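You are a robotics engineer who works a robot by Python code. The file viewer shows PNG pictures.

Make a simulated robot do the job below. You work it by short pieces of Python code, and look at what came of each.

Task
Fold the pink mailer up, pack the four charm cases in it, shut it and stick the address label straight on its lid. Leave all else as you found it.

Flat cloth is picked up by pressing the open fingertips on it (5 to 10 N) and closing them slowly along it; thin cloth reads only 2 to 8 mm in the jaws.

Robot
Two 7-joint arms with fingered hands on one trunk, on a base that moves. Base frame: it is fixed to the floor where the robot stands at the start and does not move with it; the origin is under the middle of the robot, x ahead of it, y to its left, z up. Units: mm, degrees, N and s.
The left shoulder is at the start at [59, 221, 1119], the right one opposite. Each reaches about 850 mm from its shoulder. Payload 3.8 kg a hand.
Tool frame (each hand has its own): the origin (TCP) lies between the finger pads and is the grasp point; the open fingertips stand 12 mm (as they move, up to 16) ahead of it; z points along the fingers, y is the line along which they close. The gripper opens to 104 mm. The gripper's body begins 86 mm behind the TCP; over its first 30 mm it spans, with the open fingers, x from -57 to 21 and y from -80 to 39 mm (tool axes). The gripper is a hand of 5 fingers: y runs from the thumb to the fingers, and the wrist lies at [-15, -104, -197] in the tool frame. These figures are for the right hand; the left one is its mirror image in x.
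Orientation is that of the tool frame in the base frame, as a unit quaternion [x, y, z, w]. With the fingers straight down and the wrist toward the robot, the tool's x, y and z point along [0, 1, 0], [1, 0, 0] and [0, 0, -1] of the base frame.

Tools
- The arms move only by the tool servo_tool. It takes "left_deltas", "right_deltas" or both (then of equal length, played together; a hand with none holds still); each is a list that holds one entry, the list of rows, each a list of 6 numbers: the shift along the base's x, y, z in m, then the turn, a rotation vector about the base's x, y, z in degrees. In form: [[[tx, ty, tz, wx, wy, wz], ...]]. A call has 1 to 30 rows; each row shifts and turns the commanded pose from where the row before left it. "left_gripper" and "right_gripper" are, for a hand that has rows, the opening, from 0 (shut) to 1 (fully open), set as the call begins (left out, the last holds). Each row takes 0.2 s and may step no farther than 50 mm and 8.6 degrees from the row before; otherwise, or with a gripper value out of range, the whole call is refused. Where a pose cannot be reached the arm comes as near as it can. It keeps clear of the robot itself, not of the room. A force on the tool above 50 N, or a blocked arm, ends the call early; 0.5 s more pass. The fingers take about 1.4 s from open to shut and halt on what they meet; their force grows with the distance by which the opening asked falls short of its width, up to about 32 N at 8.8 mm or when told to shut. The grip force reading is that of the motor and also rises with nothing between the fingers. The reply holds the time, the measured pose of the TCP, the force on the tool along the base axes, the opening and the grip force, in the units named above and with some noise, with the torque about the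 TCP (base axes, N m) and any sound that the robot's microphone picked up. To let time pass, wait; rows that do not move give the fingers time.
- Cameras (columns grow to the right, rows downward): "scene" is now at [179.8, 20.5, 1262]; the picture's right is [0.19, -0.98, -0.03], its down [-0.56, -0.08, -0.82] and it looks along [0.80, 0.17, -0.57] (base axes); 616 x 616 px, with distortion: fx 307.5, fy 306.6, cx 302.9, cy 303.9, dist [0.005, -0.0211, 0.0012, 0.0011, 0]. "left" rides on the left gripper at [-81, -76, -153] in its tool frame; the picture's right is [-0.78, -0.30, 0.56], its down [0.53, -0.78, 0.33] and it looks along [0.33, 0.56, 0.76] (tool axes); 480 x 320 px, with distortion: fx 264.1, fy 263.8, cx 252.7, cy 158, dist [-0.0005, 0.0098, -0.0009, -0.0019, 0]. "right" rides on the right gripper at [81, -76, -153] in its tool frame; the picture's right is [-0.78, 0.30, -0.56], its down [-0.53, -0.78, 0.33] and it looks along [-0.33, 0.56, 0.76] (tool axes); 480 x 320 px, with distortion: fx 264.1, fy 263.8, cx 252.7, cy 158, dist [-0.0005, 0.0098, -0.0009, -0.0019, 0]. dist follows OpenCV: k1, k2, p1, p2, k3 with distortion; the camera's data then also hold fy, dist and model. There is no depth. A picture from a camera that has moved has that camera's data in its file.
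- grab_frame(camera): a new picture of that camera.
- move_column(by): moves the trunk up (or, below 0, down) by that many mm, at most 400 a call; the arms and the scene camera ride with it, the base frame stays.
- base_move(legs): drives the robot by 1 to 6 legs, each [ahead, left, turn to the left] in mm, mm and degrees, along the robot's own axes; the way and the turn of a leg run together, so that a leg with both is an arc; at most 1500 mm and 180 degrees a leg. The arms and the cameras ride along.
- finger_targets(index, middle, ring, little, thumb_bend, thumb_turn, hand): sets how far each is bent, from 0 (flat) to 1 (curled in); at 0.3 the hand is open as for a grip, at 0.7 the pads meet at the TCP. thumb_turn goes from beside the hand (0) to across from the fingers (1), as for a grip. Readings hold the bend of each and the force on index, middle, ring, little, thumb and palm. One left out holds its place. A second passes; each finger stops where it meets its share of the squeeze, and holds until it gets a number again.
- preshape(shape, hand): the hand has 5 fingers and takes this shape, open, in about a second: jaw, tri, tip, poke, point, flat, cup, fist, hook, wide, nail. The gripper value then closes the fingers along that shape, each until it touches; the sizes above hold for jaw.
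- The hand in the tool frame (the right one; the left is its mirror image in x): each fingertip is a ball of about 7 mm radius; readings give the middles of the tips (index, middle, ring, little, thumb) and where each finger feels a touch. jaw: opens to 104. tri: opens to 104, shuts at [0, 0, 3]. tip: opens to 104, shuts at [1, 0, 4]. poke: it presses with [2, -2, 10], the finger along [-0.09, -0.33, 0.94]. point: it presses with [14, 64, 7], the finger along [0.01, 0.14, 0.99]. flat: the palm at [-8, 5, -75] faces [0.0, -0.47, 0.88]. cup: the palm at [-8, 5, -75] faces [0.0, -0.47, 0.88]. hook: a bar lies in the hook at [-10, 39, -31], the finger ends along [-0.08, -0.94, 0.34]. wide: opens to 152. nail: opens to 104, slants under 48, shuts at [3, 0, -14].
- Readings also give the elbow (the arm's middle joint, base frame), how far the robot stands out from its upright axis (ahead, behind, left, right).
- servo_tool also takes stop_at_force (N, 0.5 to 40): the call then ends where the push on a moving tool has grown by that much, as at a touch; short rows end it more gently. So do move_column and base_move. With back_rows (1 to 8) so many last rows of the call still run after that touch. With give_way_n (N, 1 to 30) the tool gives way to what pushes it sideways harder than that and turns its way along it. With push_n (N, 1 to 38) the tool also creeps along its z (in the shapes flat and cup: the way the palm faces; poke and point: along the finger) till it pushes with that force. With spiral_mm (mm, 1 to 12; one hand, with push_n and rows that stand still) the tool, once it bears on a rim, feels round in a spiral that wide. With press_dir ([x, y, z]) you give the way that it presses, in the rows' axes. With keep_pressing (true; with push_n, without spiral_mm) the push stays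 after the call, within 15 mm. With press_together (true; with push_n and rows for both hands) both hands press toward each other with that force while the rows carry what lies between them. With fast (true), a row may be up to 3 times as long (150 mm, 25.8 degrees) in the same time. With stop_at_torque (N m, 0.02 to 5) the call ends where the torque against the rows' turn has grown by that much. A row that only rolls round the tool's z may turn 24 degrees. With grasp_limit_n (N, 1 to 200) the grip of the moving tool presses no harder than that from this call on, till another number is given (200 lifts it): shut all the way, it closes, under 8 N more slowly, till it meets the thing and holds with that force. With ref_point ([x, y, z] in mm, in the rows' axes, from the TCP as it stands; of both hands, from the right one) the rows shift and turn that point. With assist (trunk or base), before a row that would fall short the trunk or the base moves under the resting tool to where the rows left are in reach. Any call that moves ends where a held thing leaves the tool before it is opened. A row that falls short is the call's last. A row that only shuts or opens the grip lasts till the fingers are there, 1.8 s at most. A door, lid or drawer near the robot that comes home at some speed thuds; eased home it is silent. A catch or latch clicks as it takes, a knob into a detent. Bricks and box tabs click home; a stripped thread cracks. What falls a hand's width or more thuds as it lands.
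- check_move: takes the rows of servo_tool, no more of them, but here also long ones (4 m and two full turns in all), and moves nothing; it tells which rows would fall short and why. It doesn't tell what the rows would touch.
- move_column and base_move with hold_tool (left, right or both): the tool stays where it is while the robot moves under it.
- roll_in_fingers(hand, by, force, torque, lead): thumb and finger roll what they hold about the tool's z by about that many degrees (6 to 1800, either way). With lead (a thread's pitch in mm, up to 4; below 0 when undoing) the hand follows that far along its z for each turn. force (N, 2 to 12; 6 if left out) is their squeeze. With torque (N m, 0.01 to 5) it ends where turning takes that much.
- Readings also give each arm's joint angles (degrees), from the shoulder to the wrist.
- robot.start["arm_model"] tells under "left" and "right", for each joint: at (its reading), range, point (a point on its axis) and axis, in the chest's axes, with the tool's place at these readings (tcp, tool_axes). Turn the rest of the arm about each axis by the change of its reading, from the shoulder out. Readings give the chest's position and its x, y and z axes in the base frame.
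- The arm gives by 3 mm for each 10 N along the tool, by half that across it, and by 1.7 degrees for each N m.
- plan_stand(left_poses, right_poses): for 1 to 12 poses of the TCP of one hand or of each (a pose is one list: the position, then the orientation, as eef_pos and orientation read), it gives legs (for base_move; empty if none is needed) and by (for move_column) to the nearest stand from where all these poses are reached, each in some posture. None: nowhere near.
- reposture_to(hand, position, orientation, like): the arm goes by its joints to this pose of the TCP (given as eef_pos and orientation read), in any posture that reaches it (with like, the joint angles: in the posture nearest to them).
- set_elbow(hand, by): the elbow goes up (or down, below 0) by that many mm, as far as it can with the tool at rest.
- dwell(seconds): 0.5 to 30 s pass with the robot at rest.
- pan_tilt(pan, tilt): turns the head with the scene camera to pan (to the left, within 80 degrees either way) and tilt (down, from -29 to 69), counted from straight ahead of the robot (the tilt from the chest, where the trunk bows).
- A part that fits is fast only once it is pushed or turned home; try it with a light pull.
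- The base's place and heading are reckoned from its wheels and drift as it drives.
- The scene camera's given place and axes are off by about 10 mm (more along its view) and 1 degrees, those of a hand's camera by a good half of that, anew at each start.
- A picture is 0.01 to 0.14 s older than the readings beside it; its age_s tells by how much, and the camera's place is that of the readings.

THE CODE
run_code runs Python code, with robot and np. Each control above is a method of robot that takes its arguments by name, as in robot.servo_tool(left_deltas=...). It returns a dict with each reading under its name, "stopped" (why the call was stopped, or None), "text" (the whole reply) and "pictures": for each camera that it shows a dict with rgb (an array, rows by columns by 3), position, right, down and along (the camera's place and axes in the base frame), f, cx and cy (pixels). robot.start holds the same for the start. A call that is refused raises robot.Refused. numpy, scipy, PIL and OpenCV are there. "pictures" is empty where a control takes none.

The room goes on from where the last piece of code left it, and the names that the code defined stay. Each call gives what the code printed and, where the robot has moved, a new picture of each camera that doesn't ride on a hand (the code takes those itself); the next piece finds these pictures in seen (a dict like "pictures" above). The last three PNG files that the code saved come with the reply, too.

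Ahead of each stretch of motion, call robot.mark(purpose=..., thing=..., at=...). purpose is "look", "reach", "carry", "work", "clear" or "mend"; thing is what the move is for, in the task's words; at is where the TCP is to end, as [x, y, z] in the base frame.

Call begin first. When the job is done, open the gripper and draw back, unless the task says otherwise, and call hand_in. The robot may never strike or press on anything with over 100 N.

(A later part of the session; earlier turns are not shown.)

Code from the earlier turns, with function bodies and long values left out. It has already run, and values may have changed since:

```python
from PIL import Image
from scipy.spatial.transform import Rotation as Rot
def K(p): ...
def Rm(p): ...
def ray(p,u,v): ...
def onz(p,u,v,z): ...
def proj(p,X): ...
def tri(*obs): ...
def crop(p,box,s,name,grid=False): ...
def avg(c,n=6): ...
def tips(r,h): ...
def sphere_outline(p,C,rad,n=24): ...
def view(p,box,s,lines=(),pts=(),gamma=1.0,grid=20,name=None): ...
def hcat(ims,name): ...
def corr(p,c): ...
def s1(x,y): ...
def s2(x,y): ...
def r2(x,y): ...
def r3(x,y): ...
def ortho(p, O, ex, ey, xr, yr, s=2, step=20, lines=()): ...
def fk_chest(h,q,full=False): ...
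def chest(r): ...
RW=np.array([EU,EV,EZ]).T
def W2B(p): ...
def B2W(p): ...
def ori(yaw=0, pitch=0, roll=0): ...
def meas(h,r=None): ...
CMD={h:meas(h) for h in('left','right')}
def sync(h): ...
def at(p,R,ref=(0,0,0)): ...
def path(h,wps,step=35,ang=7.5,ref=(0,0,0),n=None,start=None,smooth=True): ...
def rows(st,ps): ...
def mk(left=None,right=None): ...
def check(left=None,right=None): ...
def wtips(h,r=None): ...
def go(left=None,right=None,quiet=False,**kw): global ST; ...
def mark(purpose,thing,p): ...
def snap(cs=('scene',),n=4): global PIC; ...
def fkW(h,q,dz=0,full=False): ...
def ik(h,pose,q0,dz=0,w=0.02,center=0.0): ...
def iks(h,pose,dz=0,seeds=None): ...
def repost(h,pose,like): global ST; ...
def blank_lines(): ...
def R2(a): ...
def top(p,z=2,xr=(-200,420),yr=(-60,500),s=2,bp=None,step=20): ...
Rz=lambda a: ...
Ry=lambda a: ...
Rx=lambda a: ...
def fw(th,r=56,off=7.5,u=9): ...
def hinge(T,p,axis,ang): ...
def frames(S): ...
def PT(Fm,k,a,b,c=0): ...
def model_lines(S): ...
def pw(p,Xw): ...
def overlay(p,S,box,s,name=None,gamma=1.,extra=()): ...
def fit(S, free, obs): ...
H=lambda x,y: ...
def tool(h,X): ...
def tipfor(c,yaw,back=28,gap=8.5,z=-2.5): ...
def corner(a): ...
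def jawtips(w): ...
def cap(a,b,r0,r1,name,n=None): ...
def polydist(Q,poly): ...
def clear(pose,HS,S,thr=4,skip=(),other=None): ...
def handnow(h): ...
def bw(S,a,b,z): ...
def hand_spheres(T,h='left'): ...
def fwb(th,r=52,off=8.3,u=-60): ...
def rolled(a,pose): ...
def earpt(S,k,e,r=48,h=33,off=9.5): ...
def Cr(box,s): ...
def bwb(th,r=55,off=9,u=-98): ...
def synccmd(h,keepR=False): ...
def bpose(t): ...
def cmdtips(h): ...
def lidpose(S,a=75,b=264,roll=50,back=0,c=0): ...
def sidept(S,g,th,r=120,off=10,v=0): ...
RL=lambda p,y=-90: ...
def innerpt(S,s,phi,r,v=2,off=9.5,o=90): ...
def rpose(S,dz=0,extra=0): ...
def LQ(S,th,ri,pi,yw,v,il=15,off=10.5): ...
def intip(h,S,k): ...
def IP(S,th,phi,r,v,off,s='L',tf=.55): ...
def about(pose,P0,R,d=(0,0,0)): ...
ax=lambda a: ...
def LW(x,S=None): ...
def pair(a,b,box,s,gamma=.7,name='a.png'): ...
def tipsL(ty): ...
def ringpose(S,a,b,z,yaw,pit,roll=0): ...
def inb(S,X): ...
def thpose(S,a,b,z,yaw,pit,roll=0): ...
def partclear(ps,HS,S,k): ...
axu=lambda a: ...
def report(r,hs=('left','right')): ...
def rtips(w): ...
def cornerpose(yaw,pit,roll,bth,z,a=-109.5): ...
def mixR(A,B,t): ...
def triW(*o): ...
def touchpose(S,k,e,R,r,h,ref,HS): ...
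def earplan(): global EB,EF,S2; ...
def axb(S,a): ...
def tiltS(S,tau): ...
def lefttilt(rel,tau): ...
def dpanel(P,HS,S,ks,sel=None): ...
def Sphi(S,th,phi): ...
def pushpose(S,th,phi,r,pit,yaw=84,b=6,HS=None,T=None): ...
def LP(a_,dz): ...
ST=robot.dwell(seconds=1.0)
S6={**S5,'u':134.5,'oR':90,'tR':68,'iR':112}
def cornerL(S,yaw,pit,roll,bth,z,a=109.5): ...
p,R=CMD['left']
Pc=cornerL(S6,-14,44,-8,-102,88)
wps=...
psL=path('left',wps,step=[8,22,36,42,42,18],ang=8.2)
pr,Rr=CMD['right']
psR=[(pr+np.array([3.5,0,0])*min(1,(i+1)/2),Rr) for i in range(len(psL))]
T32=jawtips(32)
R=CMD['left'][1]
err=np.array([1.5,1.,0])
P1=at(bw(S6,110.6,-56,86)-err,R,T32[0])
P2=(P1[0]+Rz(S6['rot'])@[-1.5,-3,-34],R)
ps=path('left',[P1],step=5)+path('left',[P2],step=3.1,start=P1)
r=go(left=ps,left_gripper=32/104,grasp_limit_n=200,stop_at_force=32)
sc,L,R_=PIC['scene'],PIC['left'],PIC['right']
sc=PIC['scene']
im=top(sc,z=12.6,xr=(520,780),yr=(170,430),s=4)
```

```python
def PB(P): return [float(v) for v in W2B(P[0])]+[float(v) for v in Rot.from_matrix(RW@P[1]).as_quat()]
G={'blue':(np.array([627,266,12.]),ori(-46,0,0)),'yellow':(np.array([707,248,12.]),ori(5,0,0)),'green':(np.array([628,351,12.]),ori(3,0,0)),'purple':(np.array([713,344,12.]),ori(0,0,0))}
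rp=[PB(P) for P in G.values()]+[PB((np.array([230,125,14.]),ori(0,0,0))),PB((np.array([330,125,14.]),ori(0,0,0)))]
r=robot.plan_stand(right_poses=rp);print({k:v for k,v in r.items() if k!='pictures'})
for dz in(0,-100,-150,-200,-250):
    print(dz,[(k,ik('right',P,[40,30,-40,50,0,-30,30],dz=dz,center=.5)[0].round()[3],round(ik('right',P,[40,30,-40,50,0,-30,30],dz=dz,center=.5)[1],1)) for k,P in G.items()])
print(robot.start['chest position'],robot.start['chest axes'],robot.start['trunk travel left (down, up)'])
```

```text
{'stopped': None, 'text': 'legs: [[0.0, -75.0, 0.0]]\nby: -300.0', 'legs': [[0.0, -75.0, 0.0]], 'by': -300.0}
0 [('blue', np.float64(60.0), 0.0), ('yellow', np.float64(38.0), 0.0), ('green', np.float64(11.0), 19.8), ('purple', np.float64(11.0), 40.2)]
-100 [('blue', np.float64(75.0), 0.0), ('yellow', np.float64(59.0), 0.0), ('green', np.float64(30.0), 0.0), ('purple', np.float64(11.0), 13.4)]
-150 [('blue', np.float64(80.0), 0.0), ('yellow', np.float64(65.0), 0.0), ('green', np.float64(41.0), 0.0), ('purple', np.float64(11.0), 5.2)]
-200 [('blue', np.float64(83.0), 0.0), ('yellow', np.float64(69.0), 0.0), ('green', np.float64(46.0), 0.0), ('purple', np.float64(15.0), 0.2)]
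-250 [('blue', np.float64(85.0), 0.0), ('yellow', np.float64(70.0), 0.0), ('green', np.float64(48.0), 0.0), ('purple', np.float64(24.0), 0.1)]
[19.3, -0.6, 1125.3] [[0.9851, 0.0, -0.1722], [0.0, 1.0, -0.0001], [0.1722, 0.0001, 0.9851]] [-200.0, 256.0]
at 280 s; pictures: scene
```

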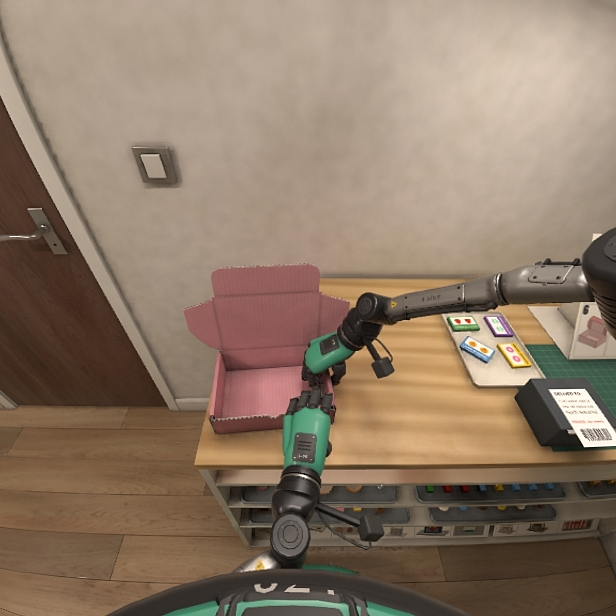

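```python
c=Cr((170,250),4);view(sc,(170,250,430,510),4,gamma=.8,name='a.png')
S7={**S6,'tR':85,'iR':95}
def tuckpose(S,tau,pit,a=-25,r=48,yaw=0,back=0):
    Tm=frames({**S,'tuck':tau});R=ori(S['rot']+yaw,pit,0)
    return (PT(Tm,'tuck',a,285+r)-R@np.array([0,0,3+back]),R)
TK=[tuckpose(S7,t_,p_) for t_,p_ in[(0,8),(20,24),(45,42),(70,59),(96,76)]]
synccmd('left');p,R=CMD['left']
over=tuckpose(S7,0,8,back=42)
wps=[(p+[0,-2,30],R),(p+[-14,-8,70],R),(np.array([165,105,200.]),mixR(R,over[1],.45)),(np.array([112,190,305.]),mixR(R,over[1],.9)),over]
psL=path('left',wps,step=[16,30,42,42,24])
HS32=hand_spheres(jawtips(32),'left');HRn=handnow('right');pR=meas('right')
psT=path('left',TK,step=12,start=over)
q=np.array(ST['left_joint angles'])
for x in psL+TK:
    q,er=ik('left',x,q);print(x[0].round(),q.round(),round(er,1),clear(x,HS32,S7,thr=5,other=(pR,HRn),skip=('tuck',) if any(x is y for y in TK) else ()))
print(len(psL),len(psT));check(left=(psL+psT)[:30])
```

```text
left cmd-meas [ -2.3   2.4 -16. ] resid 2.5
[241.  71.  51.] [-11.  13. -51.  99. -88. -41. 103.] 0.0 {'eFR': ('indextip', -2.3), 'oR': ('indextip', 0.1), 'tR': ('indextip', -5.8), 'iR': ('indextip', -6.4)}
[241.  69.  68.] [-12.  13. -50. 102. -86. -41.  99.] 0.0 {'tR': ('indextip', 3.1), 'iR': ('indextip', 3.1)}
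[234.  65.  93.] [-14.  15. -49. 109. -82. -41.  93.] 0.0 {}
[221.  64. 121.] [-15.  17. -48. 116. -71. -43.  81.] 0.0 {}
[200.  76. 151.] [-12.  18. -47. 124. -53. -51.  66.] 0.0 {}
[177.  94. 182.] [ -6.  18. -44. 130. -38. -61.  54.] 0.0 {}
[159. 112. 212.] [  0.  15. -40. 132. -27. -72.  45.] 0.0 {}
[142. 134. 248.] [  9.  11. -35. 132. -18. -83.  38.] 0.0 {}
[127. 158. 283.] [ 18.   7. -30. 129. -12. -93.  32.] 0.0 {}
[115. 182. 303.] [  27.    4.  -27.  122.   -9. -100.   29.] 0.0 {}
[107. 204. 305.] [  31.    3.  -24.  116.   -7. -101.   27.] 0.0 {}
[101. 225. 305.] [  35.    2.  -23.  110.   -6. -101.   26.] 0.0 {}
[100. 231. 264.] [ 30.   4. -24. 108.  -6. -95.  28.] 0.0 {}
[102. 213. 262.] [ 19.  10. -29. 120. -18. -81.  35.] 0.0 {}
[104. 194. 252.] [  7.  17. -36. 124. -39. -63.  51.] 0.0 {}
[105. 181. 235.] [  3.  25. -44. 118. -70. -56.  80.] 0.0 {}
[106. 176. 213.] [  8.  28. -54. 104. -96. -65. 108.] 0.0 {}
12 13
CHECK every row is in reach
left fingertips at the last pose, as now bent (base frame): [[622.0, 503.0, 1091.0], [615.0, 518.0, 1084.0], [607.0, 533.0, 1086.0], [593.0, 546.0, 1092.0], [603.0, 504.0, 1039.0]]
at 280 s; pictures: scene, a.png
```

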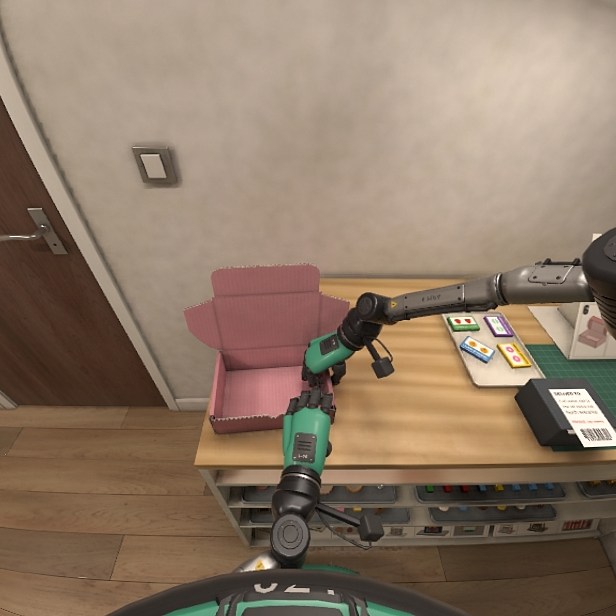

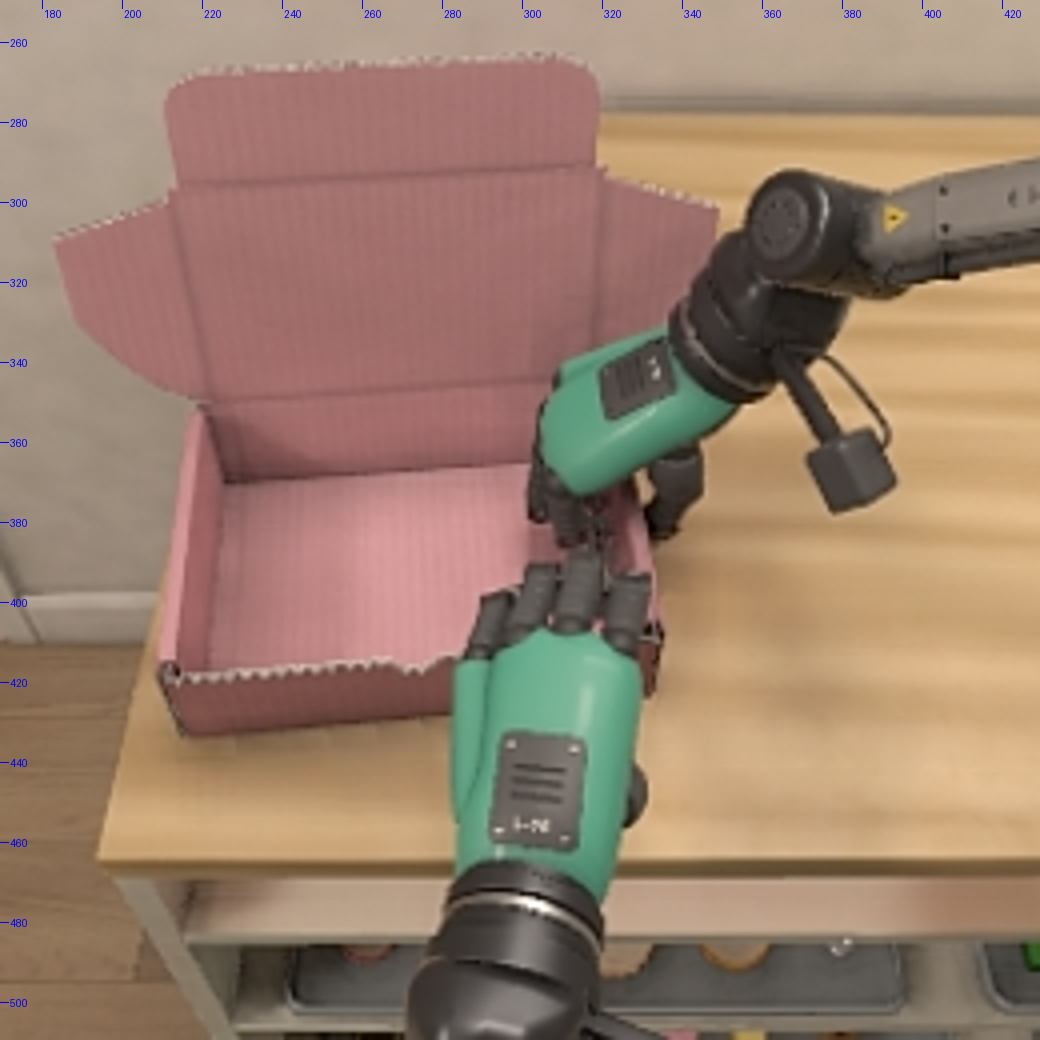

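```python
mark('reach','pink mailer: tuck flap',over[0])
r=go(left=psL,right=[CMD['right']]*len(psL),grasp_limit_n=26)
snap(('scene','left','right'),3)
sc,L,R_=PIC['scene'],PIC['left'],PIC['right']
overlay(sc,S7,(150,220,430,480),4,'a.png',.8)
overlay(L,S7,(0,0,480,320),2,'b.png',.7)
print(wtips('left').round(1))
```

```text
t 282.5 stopped: None
  > right_touch: [[5.1, 5.5, 3.8], [-10.2, 4.3, 2.3], [-27.2, 5.2, -1.6], [-42.1, 3.0, -11.9], [0.7, -4.4, 2.1]]
  > left joints allow a turn about the tool's z of: [200.0, -50.0]
  > right joints allow a turn about the tool's z of: [20.0, -70.0]
left W [100.  224.3 303.2] err [-0.8 -0.4 -1.9] [-2.8  0.8 -0. ] F [-0.3  0.4  0.5] w 30.1 ff [0.0, 0.1, 0.0, 0.0, 0.1, 0.1] q [  42   13  -31  108    7 -104   37]
right W [249.4 150.5  29.9] err [ 1.4 -1.2  0.9] [ 0.5 -1.3  0.5] F [-0.2  0.   2.8] w 7.2 ff [12.9, 7.0, 1.0, 0.7, 21.8, 0.1] q [  88   22 -131   75  -39   33  103]
[[103.7 248.7 302. ]
 [ 87.  246.5 301.6]
 [ 71.  244.6 305.6]
 [ 55.  244.9 318.1]
 [101.9 200.2 297.4]]
at 283 s; pictures: scene, a.png, b.png
```

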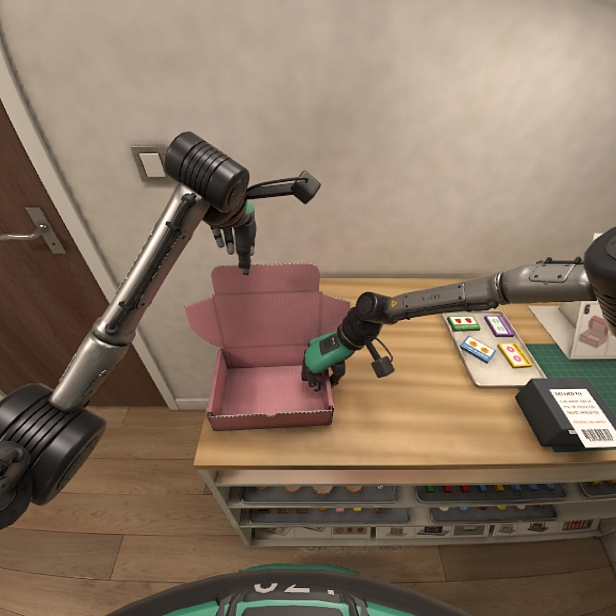

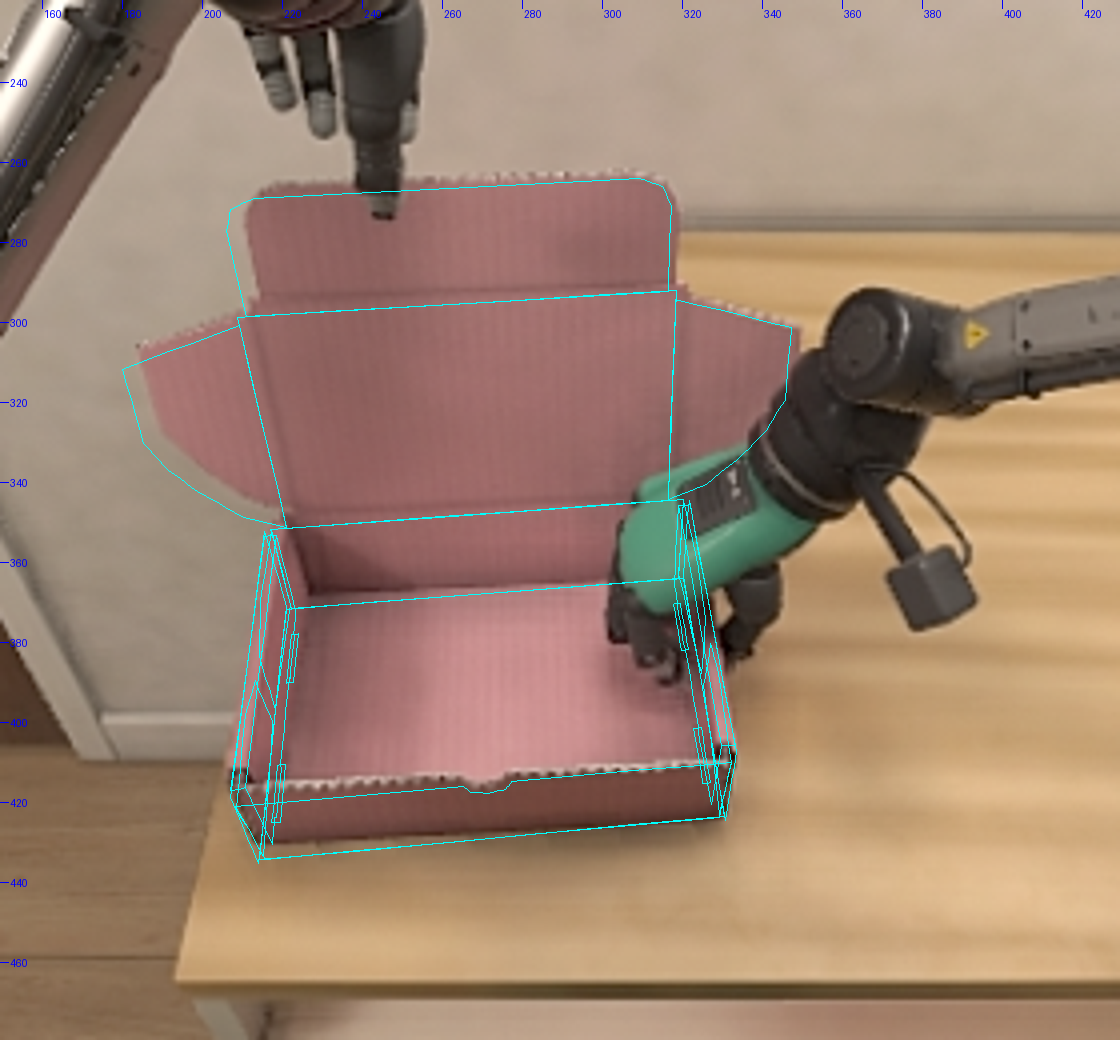

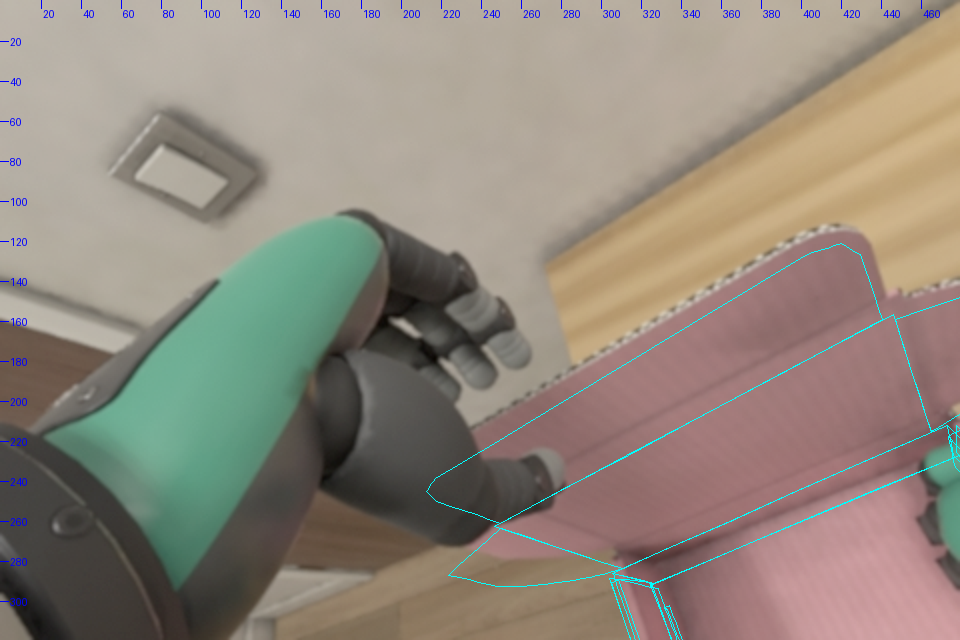

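```python
c=Cr((150,220),4);rr=Cr((0,0),2)
obs=[(sc,'lid',-104,285,*c(249,296)),(sc,'lid',104,285,*c(685,285)),(sc,'dR',163,258,*c(802,327)),(sc,'dL',-163,258,*c(137,345)),(sc,'F',-112.5,-142.5,*c(240,790)),(sc,'floor',-115.5,-75,*c(256,845)),(sc,'floor',-108,73,*c(308,595)),(sc,'floor',115.5,-75,*c(726,818)),
(L,'lid',104,285,*rr(899,289)),(L,'tuck',0,349,*rr(582,360)),(sc,'tuck',0,349,*c(462,181))]
obs=obs[:-2]
S8=fit(S7,['u','v','rot','lid','F'],obs)
overlay(L,S8,(0,0,480,320),2,'b.png',.7)
TK=[tuckpose(S8,t_,p_) for t_,p_ in[(0,8),(20,24),(45,42),(70,59),(97,76)]]
print([x[0].round() for x in TK])
```

```text
rms 0.88 {'u': 136.9, 'v': 144.0, 'rot': 3.5, 'lid': -4.5, 'F': 83.6}
[array([106., 246., 262.]), array([107., 228., 262.]), array([108., 208., 253.]), array([109., 194., 236.]), array([109., 188., 214.])]
at 283 s; pictures: b.png
```

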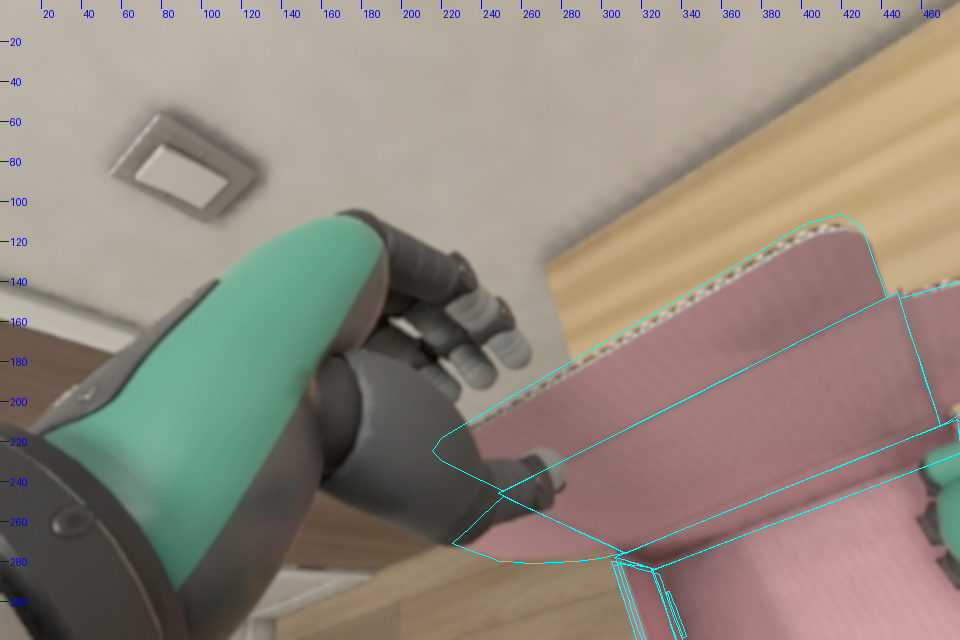

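```python
TK=[(P[0]+[0,-1,0],P[1]) for P in TK]
ps=path('left',[(np.array([103.5,241,295.]),TK[0][1]),TK[0]],step=[16,14])
mark('reach','pink mailer: tuck flap',TK[0][0])
r=go(left=ps,quiet=True)
r=go(left=[TK[0]],left_gripper=0.0,grasp_limit_n=26)
print(r['left_fingertips'])
if r['left_finger forces'][4]>3 and not r['stopped']:
    psT=path('left',TK[1:],step=12,ang=7)
    mark('work','pink mailer: tuck flap creased',TK[-1][0])
    r=go(left=psT);print(r['right_contact_force'])
snap(('scene','left','right'),3)
sc,L,R_=PIC['scene'],PIC['left'],PIC['right']
overlay(sc,{**S8,'tuck':97},(150,220,430,480),4,'a.png',.8)
overlay(L,{**S8,'tuck':97},(0,0,480,320),2,'b.png',.7)
```

```text
t 285.3 stopped: None
  > left_mean force: [-0.11, 0.16, 0.1]
  > left_touch: [[-6.3, 0.3, 3.2], [11.1, 0.6, 3.0], [28.5, 1.0, -0.4], [42.9, 3.3, -12.3], [0.0, -2.9, 5.2]]
  > right_mean force: [-0.6, -0.12, 2.88]
  > right_touch: [[6.0, 5.6, 3.5], [-10.6, 5.4, 1.7], [-26.8, 4.1, -1.1], -, [-0.3, -3.8, 1.9]]
  > left joints allow a turn about the tool's z of: [150.0, -60.0]
left W [106.3 243.9 264. ] err [ 0.8 -0.6  1.5] [-2.7  1.  -0.1] F [ 0.3 -0.   0.5] w 0.2 ff [2.2, 1.5, 1.6, 1.8, 7.3, 0.0] q [ 40  13 -32 104   6 -96  36]
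[[-6.1, 5.8, 3.9], [10.9, 5.7, 4.3], [28.1, 6.9, 1.6], [42.4, 8.4, -12.1], [-0.3, -9.1, 3.7]]
t 287.8 stopped: None
  > left_touch: [[-5.7, 3.1, 3.9], [10.6, 2.3, 5.1], [27.5, 1.7, 0.4], -, [-0.4, -0.9, 2.2]]
  > right_touch: [[3.1, 5.8, 4.3], [-11.8, 4.7, 1.7], [-27.7, 3.5, -0.3], [-41.6, 2.8, -12.1], [-1.2, -3.2, 2.5]]
  > left joints allow a turn about the tool's z of: [290.0, -100.0]
left W [108.9 187.9 217.5] err [-0.1  0.4  4. ] [-1.8  0.3  1.2] F [-1.7 -0.8  7.1] w 0.2 ff [15.8, 9.8, 3.6, 0.0, 23.1, 0.1] q [ 10  29 -54 105 -92 -63 105]
[0.8, -1.3, 2.3]
at 288 s; pictures: scene, a.png, b.png
```

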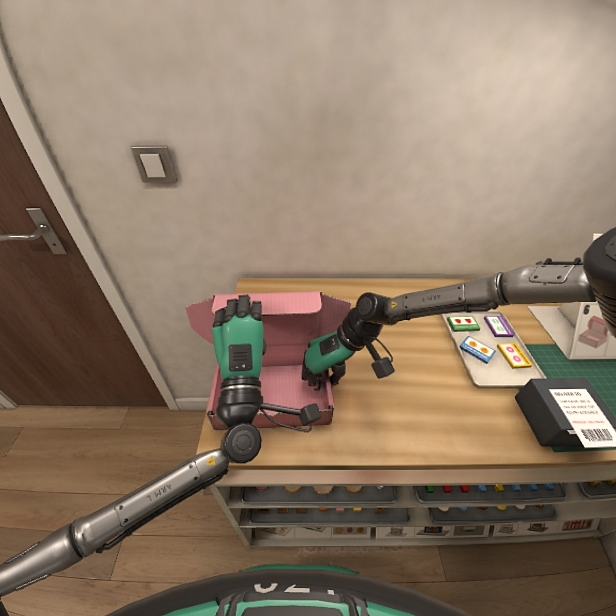

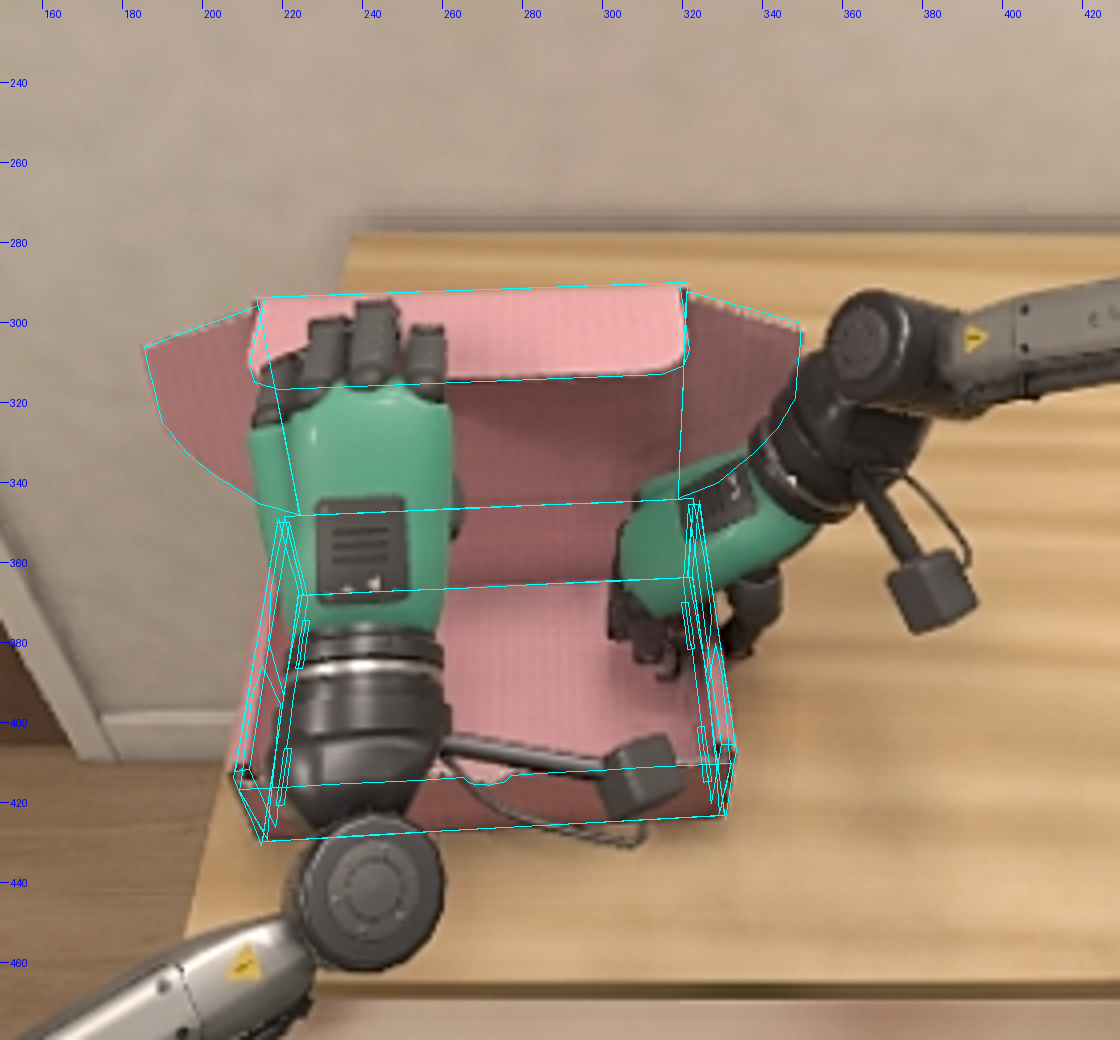

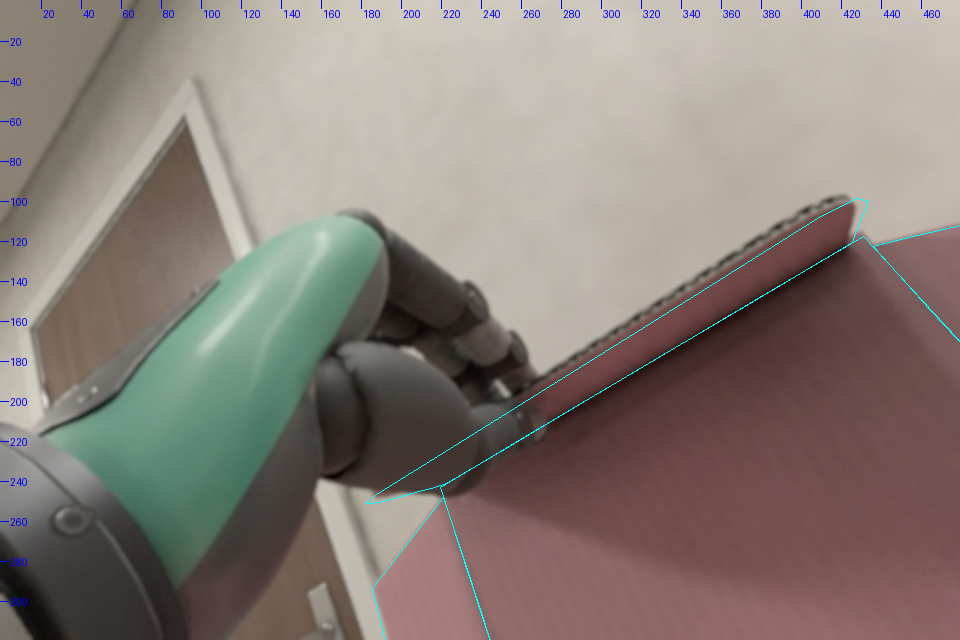

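```python
def flapR(S,g,psi,tilt):
    # hand orientation for a dust flap; g=+1 right; psi: turned toward the front, tilt: pointing down
    z=np.array([-g*np.cos(np.radians(tilt)),0,-np.sin(np.radians(tilt))]);y=np.array([0,1.,0]);R=np.array([np.cross(y,z),y,z]).T
    return Rz(S['rot']-g*psi)@R
S9={**S8,'u':300,'v':135,'rot':0,'tuck':48}
p,R=CMD['left'];Lwait=(np.array([-115,135,225.]),flapR(S9,-1,22,25))
wps=[(p+[0,-3,5],R),(p-34*R[:,2]+[0,0,12],R),(np.array([60,118,236.]),mixR(R,Lwait[1],.25)),(np.array([-40,112,232.]),mixR(R,Lwait[1],.7)),Lwait]
psL=path('left',wps,step=[3,22,36,42,36],ang=8.2);n=len(psL)
pr,Rr=CMD['right']
def carry(s):
    Ps=about((pr+[0,0,1.2*min(1,4*s)],Rr),bw(S8,0,0,0),Rz(-S8['rot']*s),np.array([S9['u']-S8['u'],S9['v']-S8['v'],0])*s);return Ps
ss=np.clip((np.arange(1,n+1)-4)/min(n-4,10),0,1);ss=ss*ss*(3-2*ss)
psR=[carry(s) for s in ss]
q=np.array(ST['left_joint angles'])
for x,s in zip(psL,ss):
    q,er=ik('left',x,q);print(x[0].round(),q.round(),round(er,1),round(s,2),clear(x,HS32,{**S8,'tuck':92 if s==0 else 48,'u':S8['u']+163*s},thr=5))
check(left=psL,right=psR)
```

```text
[109. 187. 215.] [ 10.  29. -55. 103. -95. -64. 109.] 0.0 0.0 {}
[109. 185. 218.] [ 10.  30. -55. 104. -94. -64. 108.] 0.0 0.0 {}
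[110. 168. 229.] [  8.  31. -55. 108. -94. -64. 106.] 0.0 0.0 {}
[109. 148. 234.] [  5.  33. -55. 114. -92. -65. 105.] 0.0 0.0 {}
[ 93. 132. 235.] [  2.  38. -53. 121. -86. -63. 107.] 0.0 0.03 {}
[ 70. 120. 236.] [ -2.  46. -50. 128. -78. -62. 112.] 0.0 0.1 {}
[ 50. 117. 236.] [ -5.  52. -46. 132. -70. -60. 118.] 0.0 0.22 {}
[ 31. 115. 236.] [ -7.  60. -41. 135. -62. -57. 125.] 0.0 0.35 {}
[ 12. 114. 235.] [ -9.  69. -37. 137. -55. -54. 135.] 0.0 0.5 {}
[ -8. 113. 234.] [-11.  79. -33. 137. -51. -51. 148.] 0.0 0.65 {}
[-28. 112. 233.] [-11.  90. -33. 136. -50. -47. 165.] 0.0 0.78 {}
[-49. 112. 231.] [ 100.   97. -140.  134.  -51.  -32.  172.] 0.4 0.9 {}
[-70. 117. 230.] [ 113.  105. -147.  130.  -46.  -15.  172.] 2.0 0.97 {}
[-92. 125. 227.] [ 118.  107. -147.  123.  -39.   -2.  172.] 3.9 1.0 {}
[-115.  135.  225.] [ 119.  103. -147.  115.    1.    9.  141.] 0.1 1.0 {}
CHECK every row is in reach
left fingertips at the last pose, as now bent (base frame): [[546.0, 717.0, 1079.0], [544.0, 723.0, 1064.0], [538.0, 732.0, 1051.0], [530.0, 748.0, 1044.0], [534.0, 714.0, 1074.0]]
right fingertips at the last pose, as now bent (base frame): [[602.0, 206.0, 876.0], [617.0, 208.0, 878.0], [632.0, 212.0, 881.0], [646.0, 212.0, 893.0], [609.0, 188.0, 879.0]]
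at 288 s; pictures: scene
```

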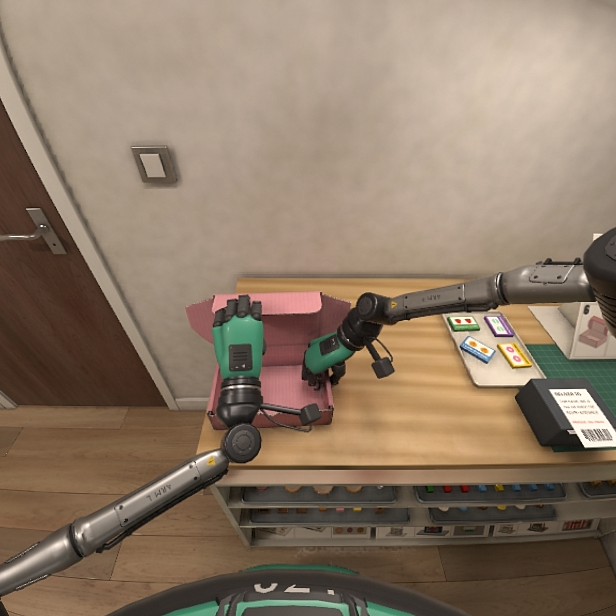

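```python
def flappose(S,g,d,psi,tilt=25,da=42,db=102,back=0,follow=0.):
    k='dR' if g>0 else 'dL';Tm=frames({**S,k:d});R=flapR(S,g,psi,tilt)
    return (PT(Tm,k,g*(104+da),141.5+db)-R@np.array([0,0,3+back]),R)
sh=np.array([-230,0,0.])
for h,g in(('left',-1),('right',1)):
    q=np.array([23,44,-47,113,26,-29,77.])
    for d_,psi,lid in[(0,12,-4),(30,32,0),(60,52,5),(98,78,12),(98,78,40)]:
        P=flappose({**S9,'lid':lid},g,d_,psi);q,er=ik(h,(P[0]+sh,P[1]),q,center=.6);print(h,d_,P[0].round(),q.round(),round(er,1))
for P in[Lwait,(np.array([-115,150,200.]),flapR(S9,-1,35,25)),(np.array([-115,150,190.]),flapR(S9,-1,50,25))]:
    print(ik('left',P,[23,44,-47,113,26,-29,77.],center=.6))
```

```text
left 0 [151. 225. 172.] [  5.  33.   5.  87.  92. -49.   9.] 0.0
left 30 [157. 196. 174.] [-10.  17.  15. 109.  58. -41.  34.] 0.0
left 60 [173. 171. 172.] [-17. -10.  15. 123.  22. -37.  46.] 0.0
left 98 [201. 153. 166.] [-24. -23.  -2. 123. -53. -31. 108.] 0.1
left 98 [201. 115. 128.] [-32. -17.  -4. 122. -63. -29. 125.] 0.0
right 0 [449. 225. 172.] [ 24.  38. -45. 100.  35. -20.  82.] 0.0
right 30 [443. 196. 174.] [ -1.  15. -27. 113.  -8. -36.  96.] 0.0
right 60 [427. 171. 172.] [-10.  -1. -32. 113. -50. -46. 119.] 0.0
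right 98 [399. 153. 166.] [ -4. -13. -44.  95. -78. -75. 146.] 0.0
right 98 [399. 115. 128.] [ -7.  -9. -48.  95. -80. -77. 153.] 0.0
(array([-20.04820712,  30.31090213,  25.77073945, 114.62140561,
        83.80076945, -48.53771591,  24.99751841]), 0.029434528253413975)
(array([-35.12947649,  55.95342855,  13.57704799, 118.19881274,
        47.76079543, -11.45738782,  79.95064495]), 0.027295463593969612)
(array([-28.20511267,  27.02713732,  13.68398943, 124.50452881,
        20.70819995, -27.92977862,  84.49843541]), 0.010091176909357558)
at 288 s; pictures: none, as the robot has not moved
```

```python
Lwait=(np.array([-115,150,195.]),flapR(S9,-1,48,25))
wps=[(p+[0,-3,5],R),(p-34*R[:,2]+[0,0,12],R),(np.array([62,126,232.]),mixR(R,Lwait[1],.25)),(np.array([-40,128,214.]),mixR(R,Lwait[1],.7)),Lwait]
psL=path('left',wps,step=[3,22,34,36,34],ang=8.2);n=len(psL)
ss=np.clip((np.arange(1,n+1)-4)/min(n-4,10),0,1);ss=ss*ss*(3-2*ss)
psR=[carry(s) for s in ss]
print(n,[clear(x,HS32,{**S8,'tuck':92 if s==0 else 48,'u':S8['u']+163*s},thr=5) for x,s in zip(psL,ss)])
check(left=psL,right=psR)
mark('carry','pink mailer: nearer to the charm cases',psR[-1][0])
r=go(left=psL,right=psR,left_gripper=32/104)
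snap(('scene','right'),3)
sc,R_=PIC['scene'],PIC['right']
overlay(sc,S9,(230,240,510,480),4,'a.png',.8)
```

```text
14 [{}, {}, {}, {}, {}, {}, {}, {}, {}, {}, {}, {}, {}, {}]
CHECK every row is in reach
left fingertips at the last pose, as now bent (base frame): [[561.0, 722.0, 1049.0], [557.0, 727.0, 1033.0], [547.0, 732.0, 1021.0], [533.0, 743.0, 1014.0], [552.0, 714.0, 1044.0]]
right fingertips at the last pose, as now bent (base frame): [[602.0, 206.0, 876.0], [617.0, 208.0, 878.0], [632.0, 212.0, 881.0], [646.0, 212.0, 893.0], [609.0, 188.0, 879.0]]
t 291.3 stopped: None
  > right_touch: [[13.0, 3.2, 3.0], [-12.0, 4.0, 1.2], [-27.7, 4.0, -1.6], [-42.0, 2.3, -12.2], [0.7, -5.9, 1.6]]
  > left joints allow a turn about the tool's z of: [360.0, -150.0]
  > right joints allow a turn about the tool's z of: [30.0, -310.0]
left W [-113.8  150.1  197.3] err [1.2 0.1 2.3] [-1.3 -0.1 -2.4] F [-0.9  0.   0.1] w 32.5 ff [0.1, 0.0, 0.1, 0.0, 0.0, 0.0] q [-41  70   9 124 -21 -25 162]
right W [413.6 133.   29.8] err [ 2.2 -2.9 -0.4] [ 0.8 -1.2  0.2] F [ 0.6 -0.1  0.6] w 7.1 ff [15.3, 6.7, 0.5, 1.7, 25.0, 0.0] q [  86   48 -125   82  -47   40   93]
at 291 s; pictures: scene, a.png
```

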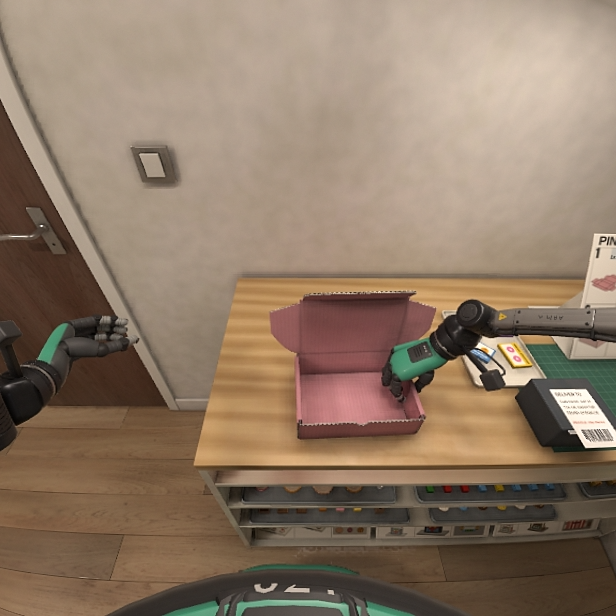

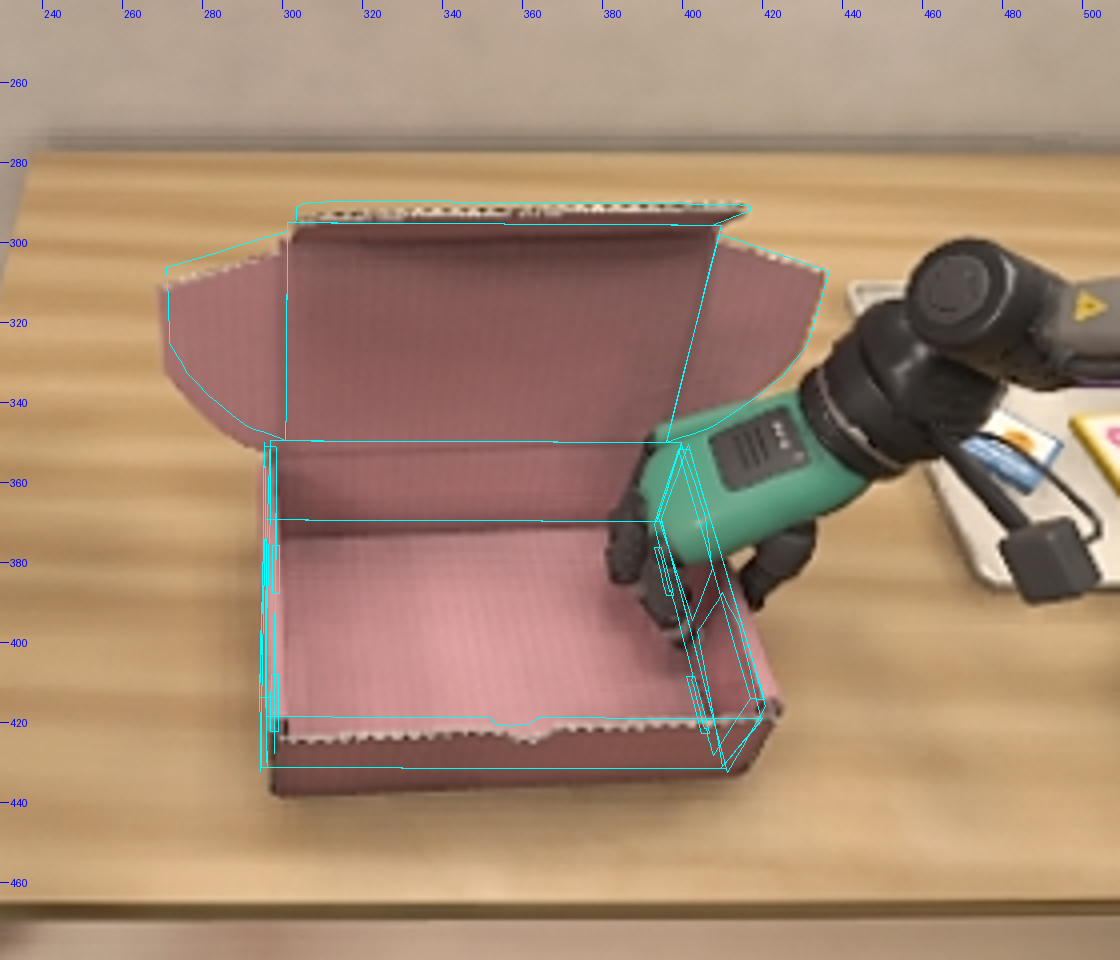

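```python
S9={**S9,'u':303,'v':127,'rot':2}
p,R=CMD['right'];Rt=ori(8,4,0)
wps=[(p+[0,0,3],R),(p+[2,-2,50],R),(np.array([425,112,118.]),mixR(R,Rt,.3)),(np.array([440,100,142.]),Rt)]
ps=path('right',wps,step=[3,24,30,30],ang=8.2)
HS62=hand_spheres(jawtips(62),'right')
print(len(ps),[clear(x,HS62,S9,thr=6) for x in ps]);check(right=ps)
mark('reach','charm cases',np.array([670,100,142.]))
r=go(right=ps,right_gripper=62/152,grasp_limit_n=200)
snap(('scene',),4);PRE=PIC['scene']
print(r['stands out'])
```

```text
14 [{}, {}, {}, {}, {}, {}, {}, {}, {}, {}, {}, {}, {}, {}]
CHECK every row is in reach
right fingertips at the last pose, as now bent (base frame): [[577.0, 178.0, 990.0], [585.0, 155.0, 991.0], [591.0, 140.0, 995.0], [593.0, 125.0, 1005.0], [564.0, 160.0, 988.0]]
t 297.0 stopped: None
  > right joints allow a turn about the tool's z of: [0.0, -360.0]
right W [439.2 100.1 139.9] err [-0.8  0.1 -2.1] [-1.2 -0.7  0.1] F [0.5 0.2 0.1] w 62.0 ff [0.0, 0.1, 0.0, 0.1, 0.0, 0.1] q [  -9    9    8  130 -163   81  172]
[482.0, 361.0, 573.0, 359.0]
at 297 s; pictures: scene
```

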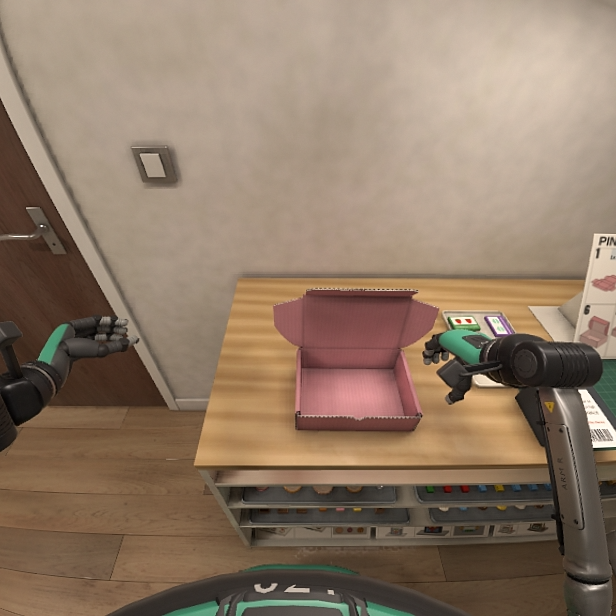

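```python
ST=robot.base_move(legs=[[0,-230,0]]);sync('left');sync('right');report(ST)
print(ST['robot x, y, heading'],B2W([*ST['robot x, y, heading'][:2],850]).round(1),ST['chest position'])
synccmd('left');synccmd('right')
snap(('scene','right'),6);sc,R_=PIC['scene'],PIC['right']
overlay(sc,S9,(140,240,420,480),4,'a.png',.8)
top(sc,z=12.6,xr=(520,780),yr=(170,430),s=4).save('b.png')
view(R_,(0,0,480,320),2,gamma=.8,name='c.png')
```

```text
t 299.1 stopped: None
left W [118.1 150.6 196.3] err [0. 0. 0.] [0. 0. 0.] F [ 0.5 -0.7  0. ] w 32.5 ff [0.0, 0.0, 0.1, 0.0, 0.1, 0.0] q [-41  70   9 124 -22 -25 162]
right W [672.   98.8 142. ] err [0. 0. 0.] [0. 0. 0.] F [-0.1  0.3  0.2] w 62.0 ff [0.1, 0.0, 0.1, 0.1, 0.0, 0.0] q [  -9    9    8  130 -163   81  172]
[171.9, 124.2, 7.2] [ 427.4 -305.4    0. ] [146.7, 125.9, 1329.2]
left cmd-meas [ 1.5 -0.1  0.7] resid 1.0
right cmd-meas [ 2.2  0.3 -0.5] resid 0.8
at 299 s; pictures: scene, a.png, b.png, c.png
```

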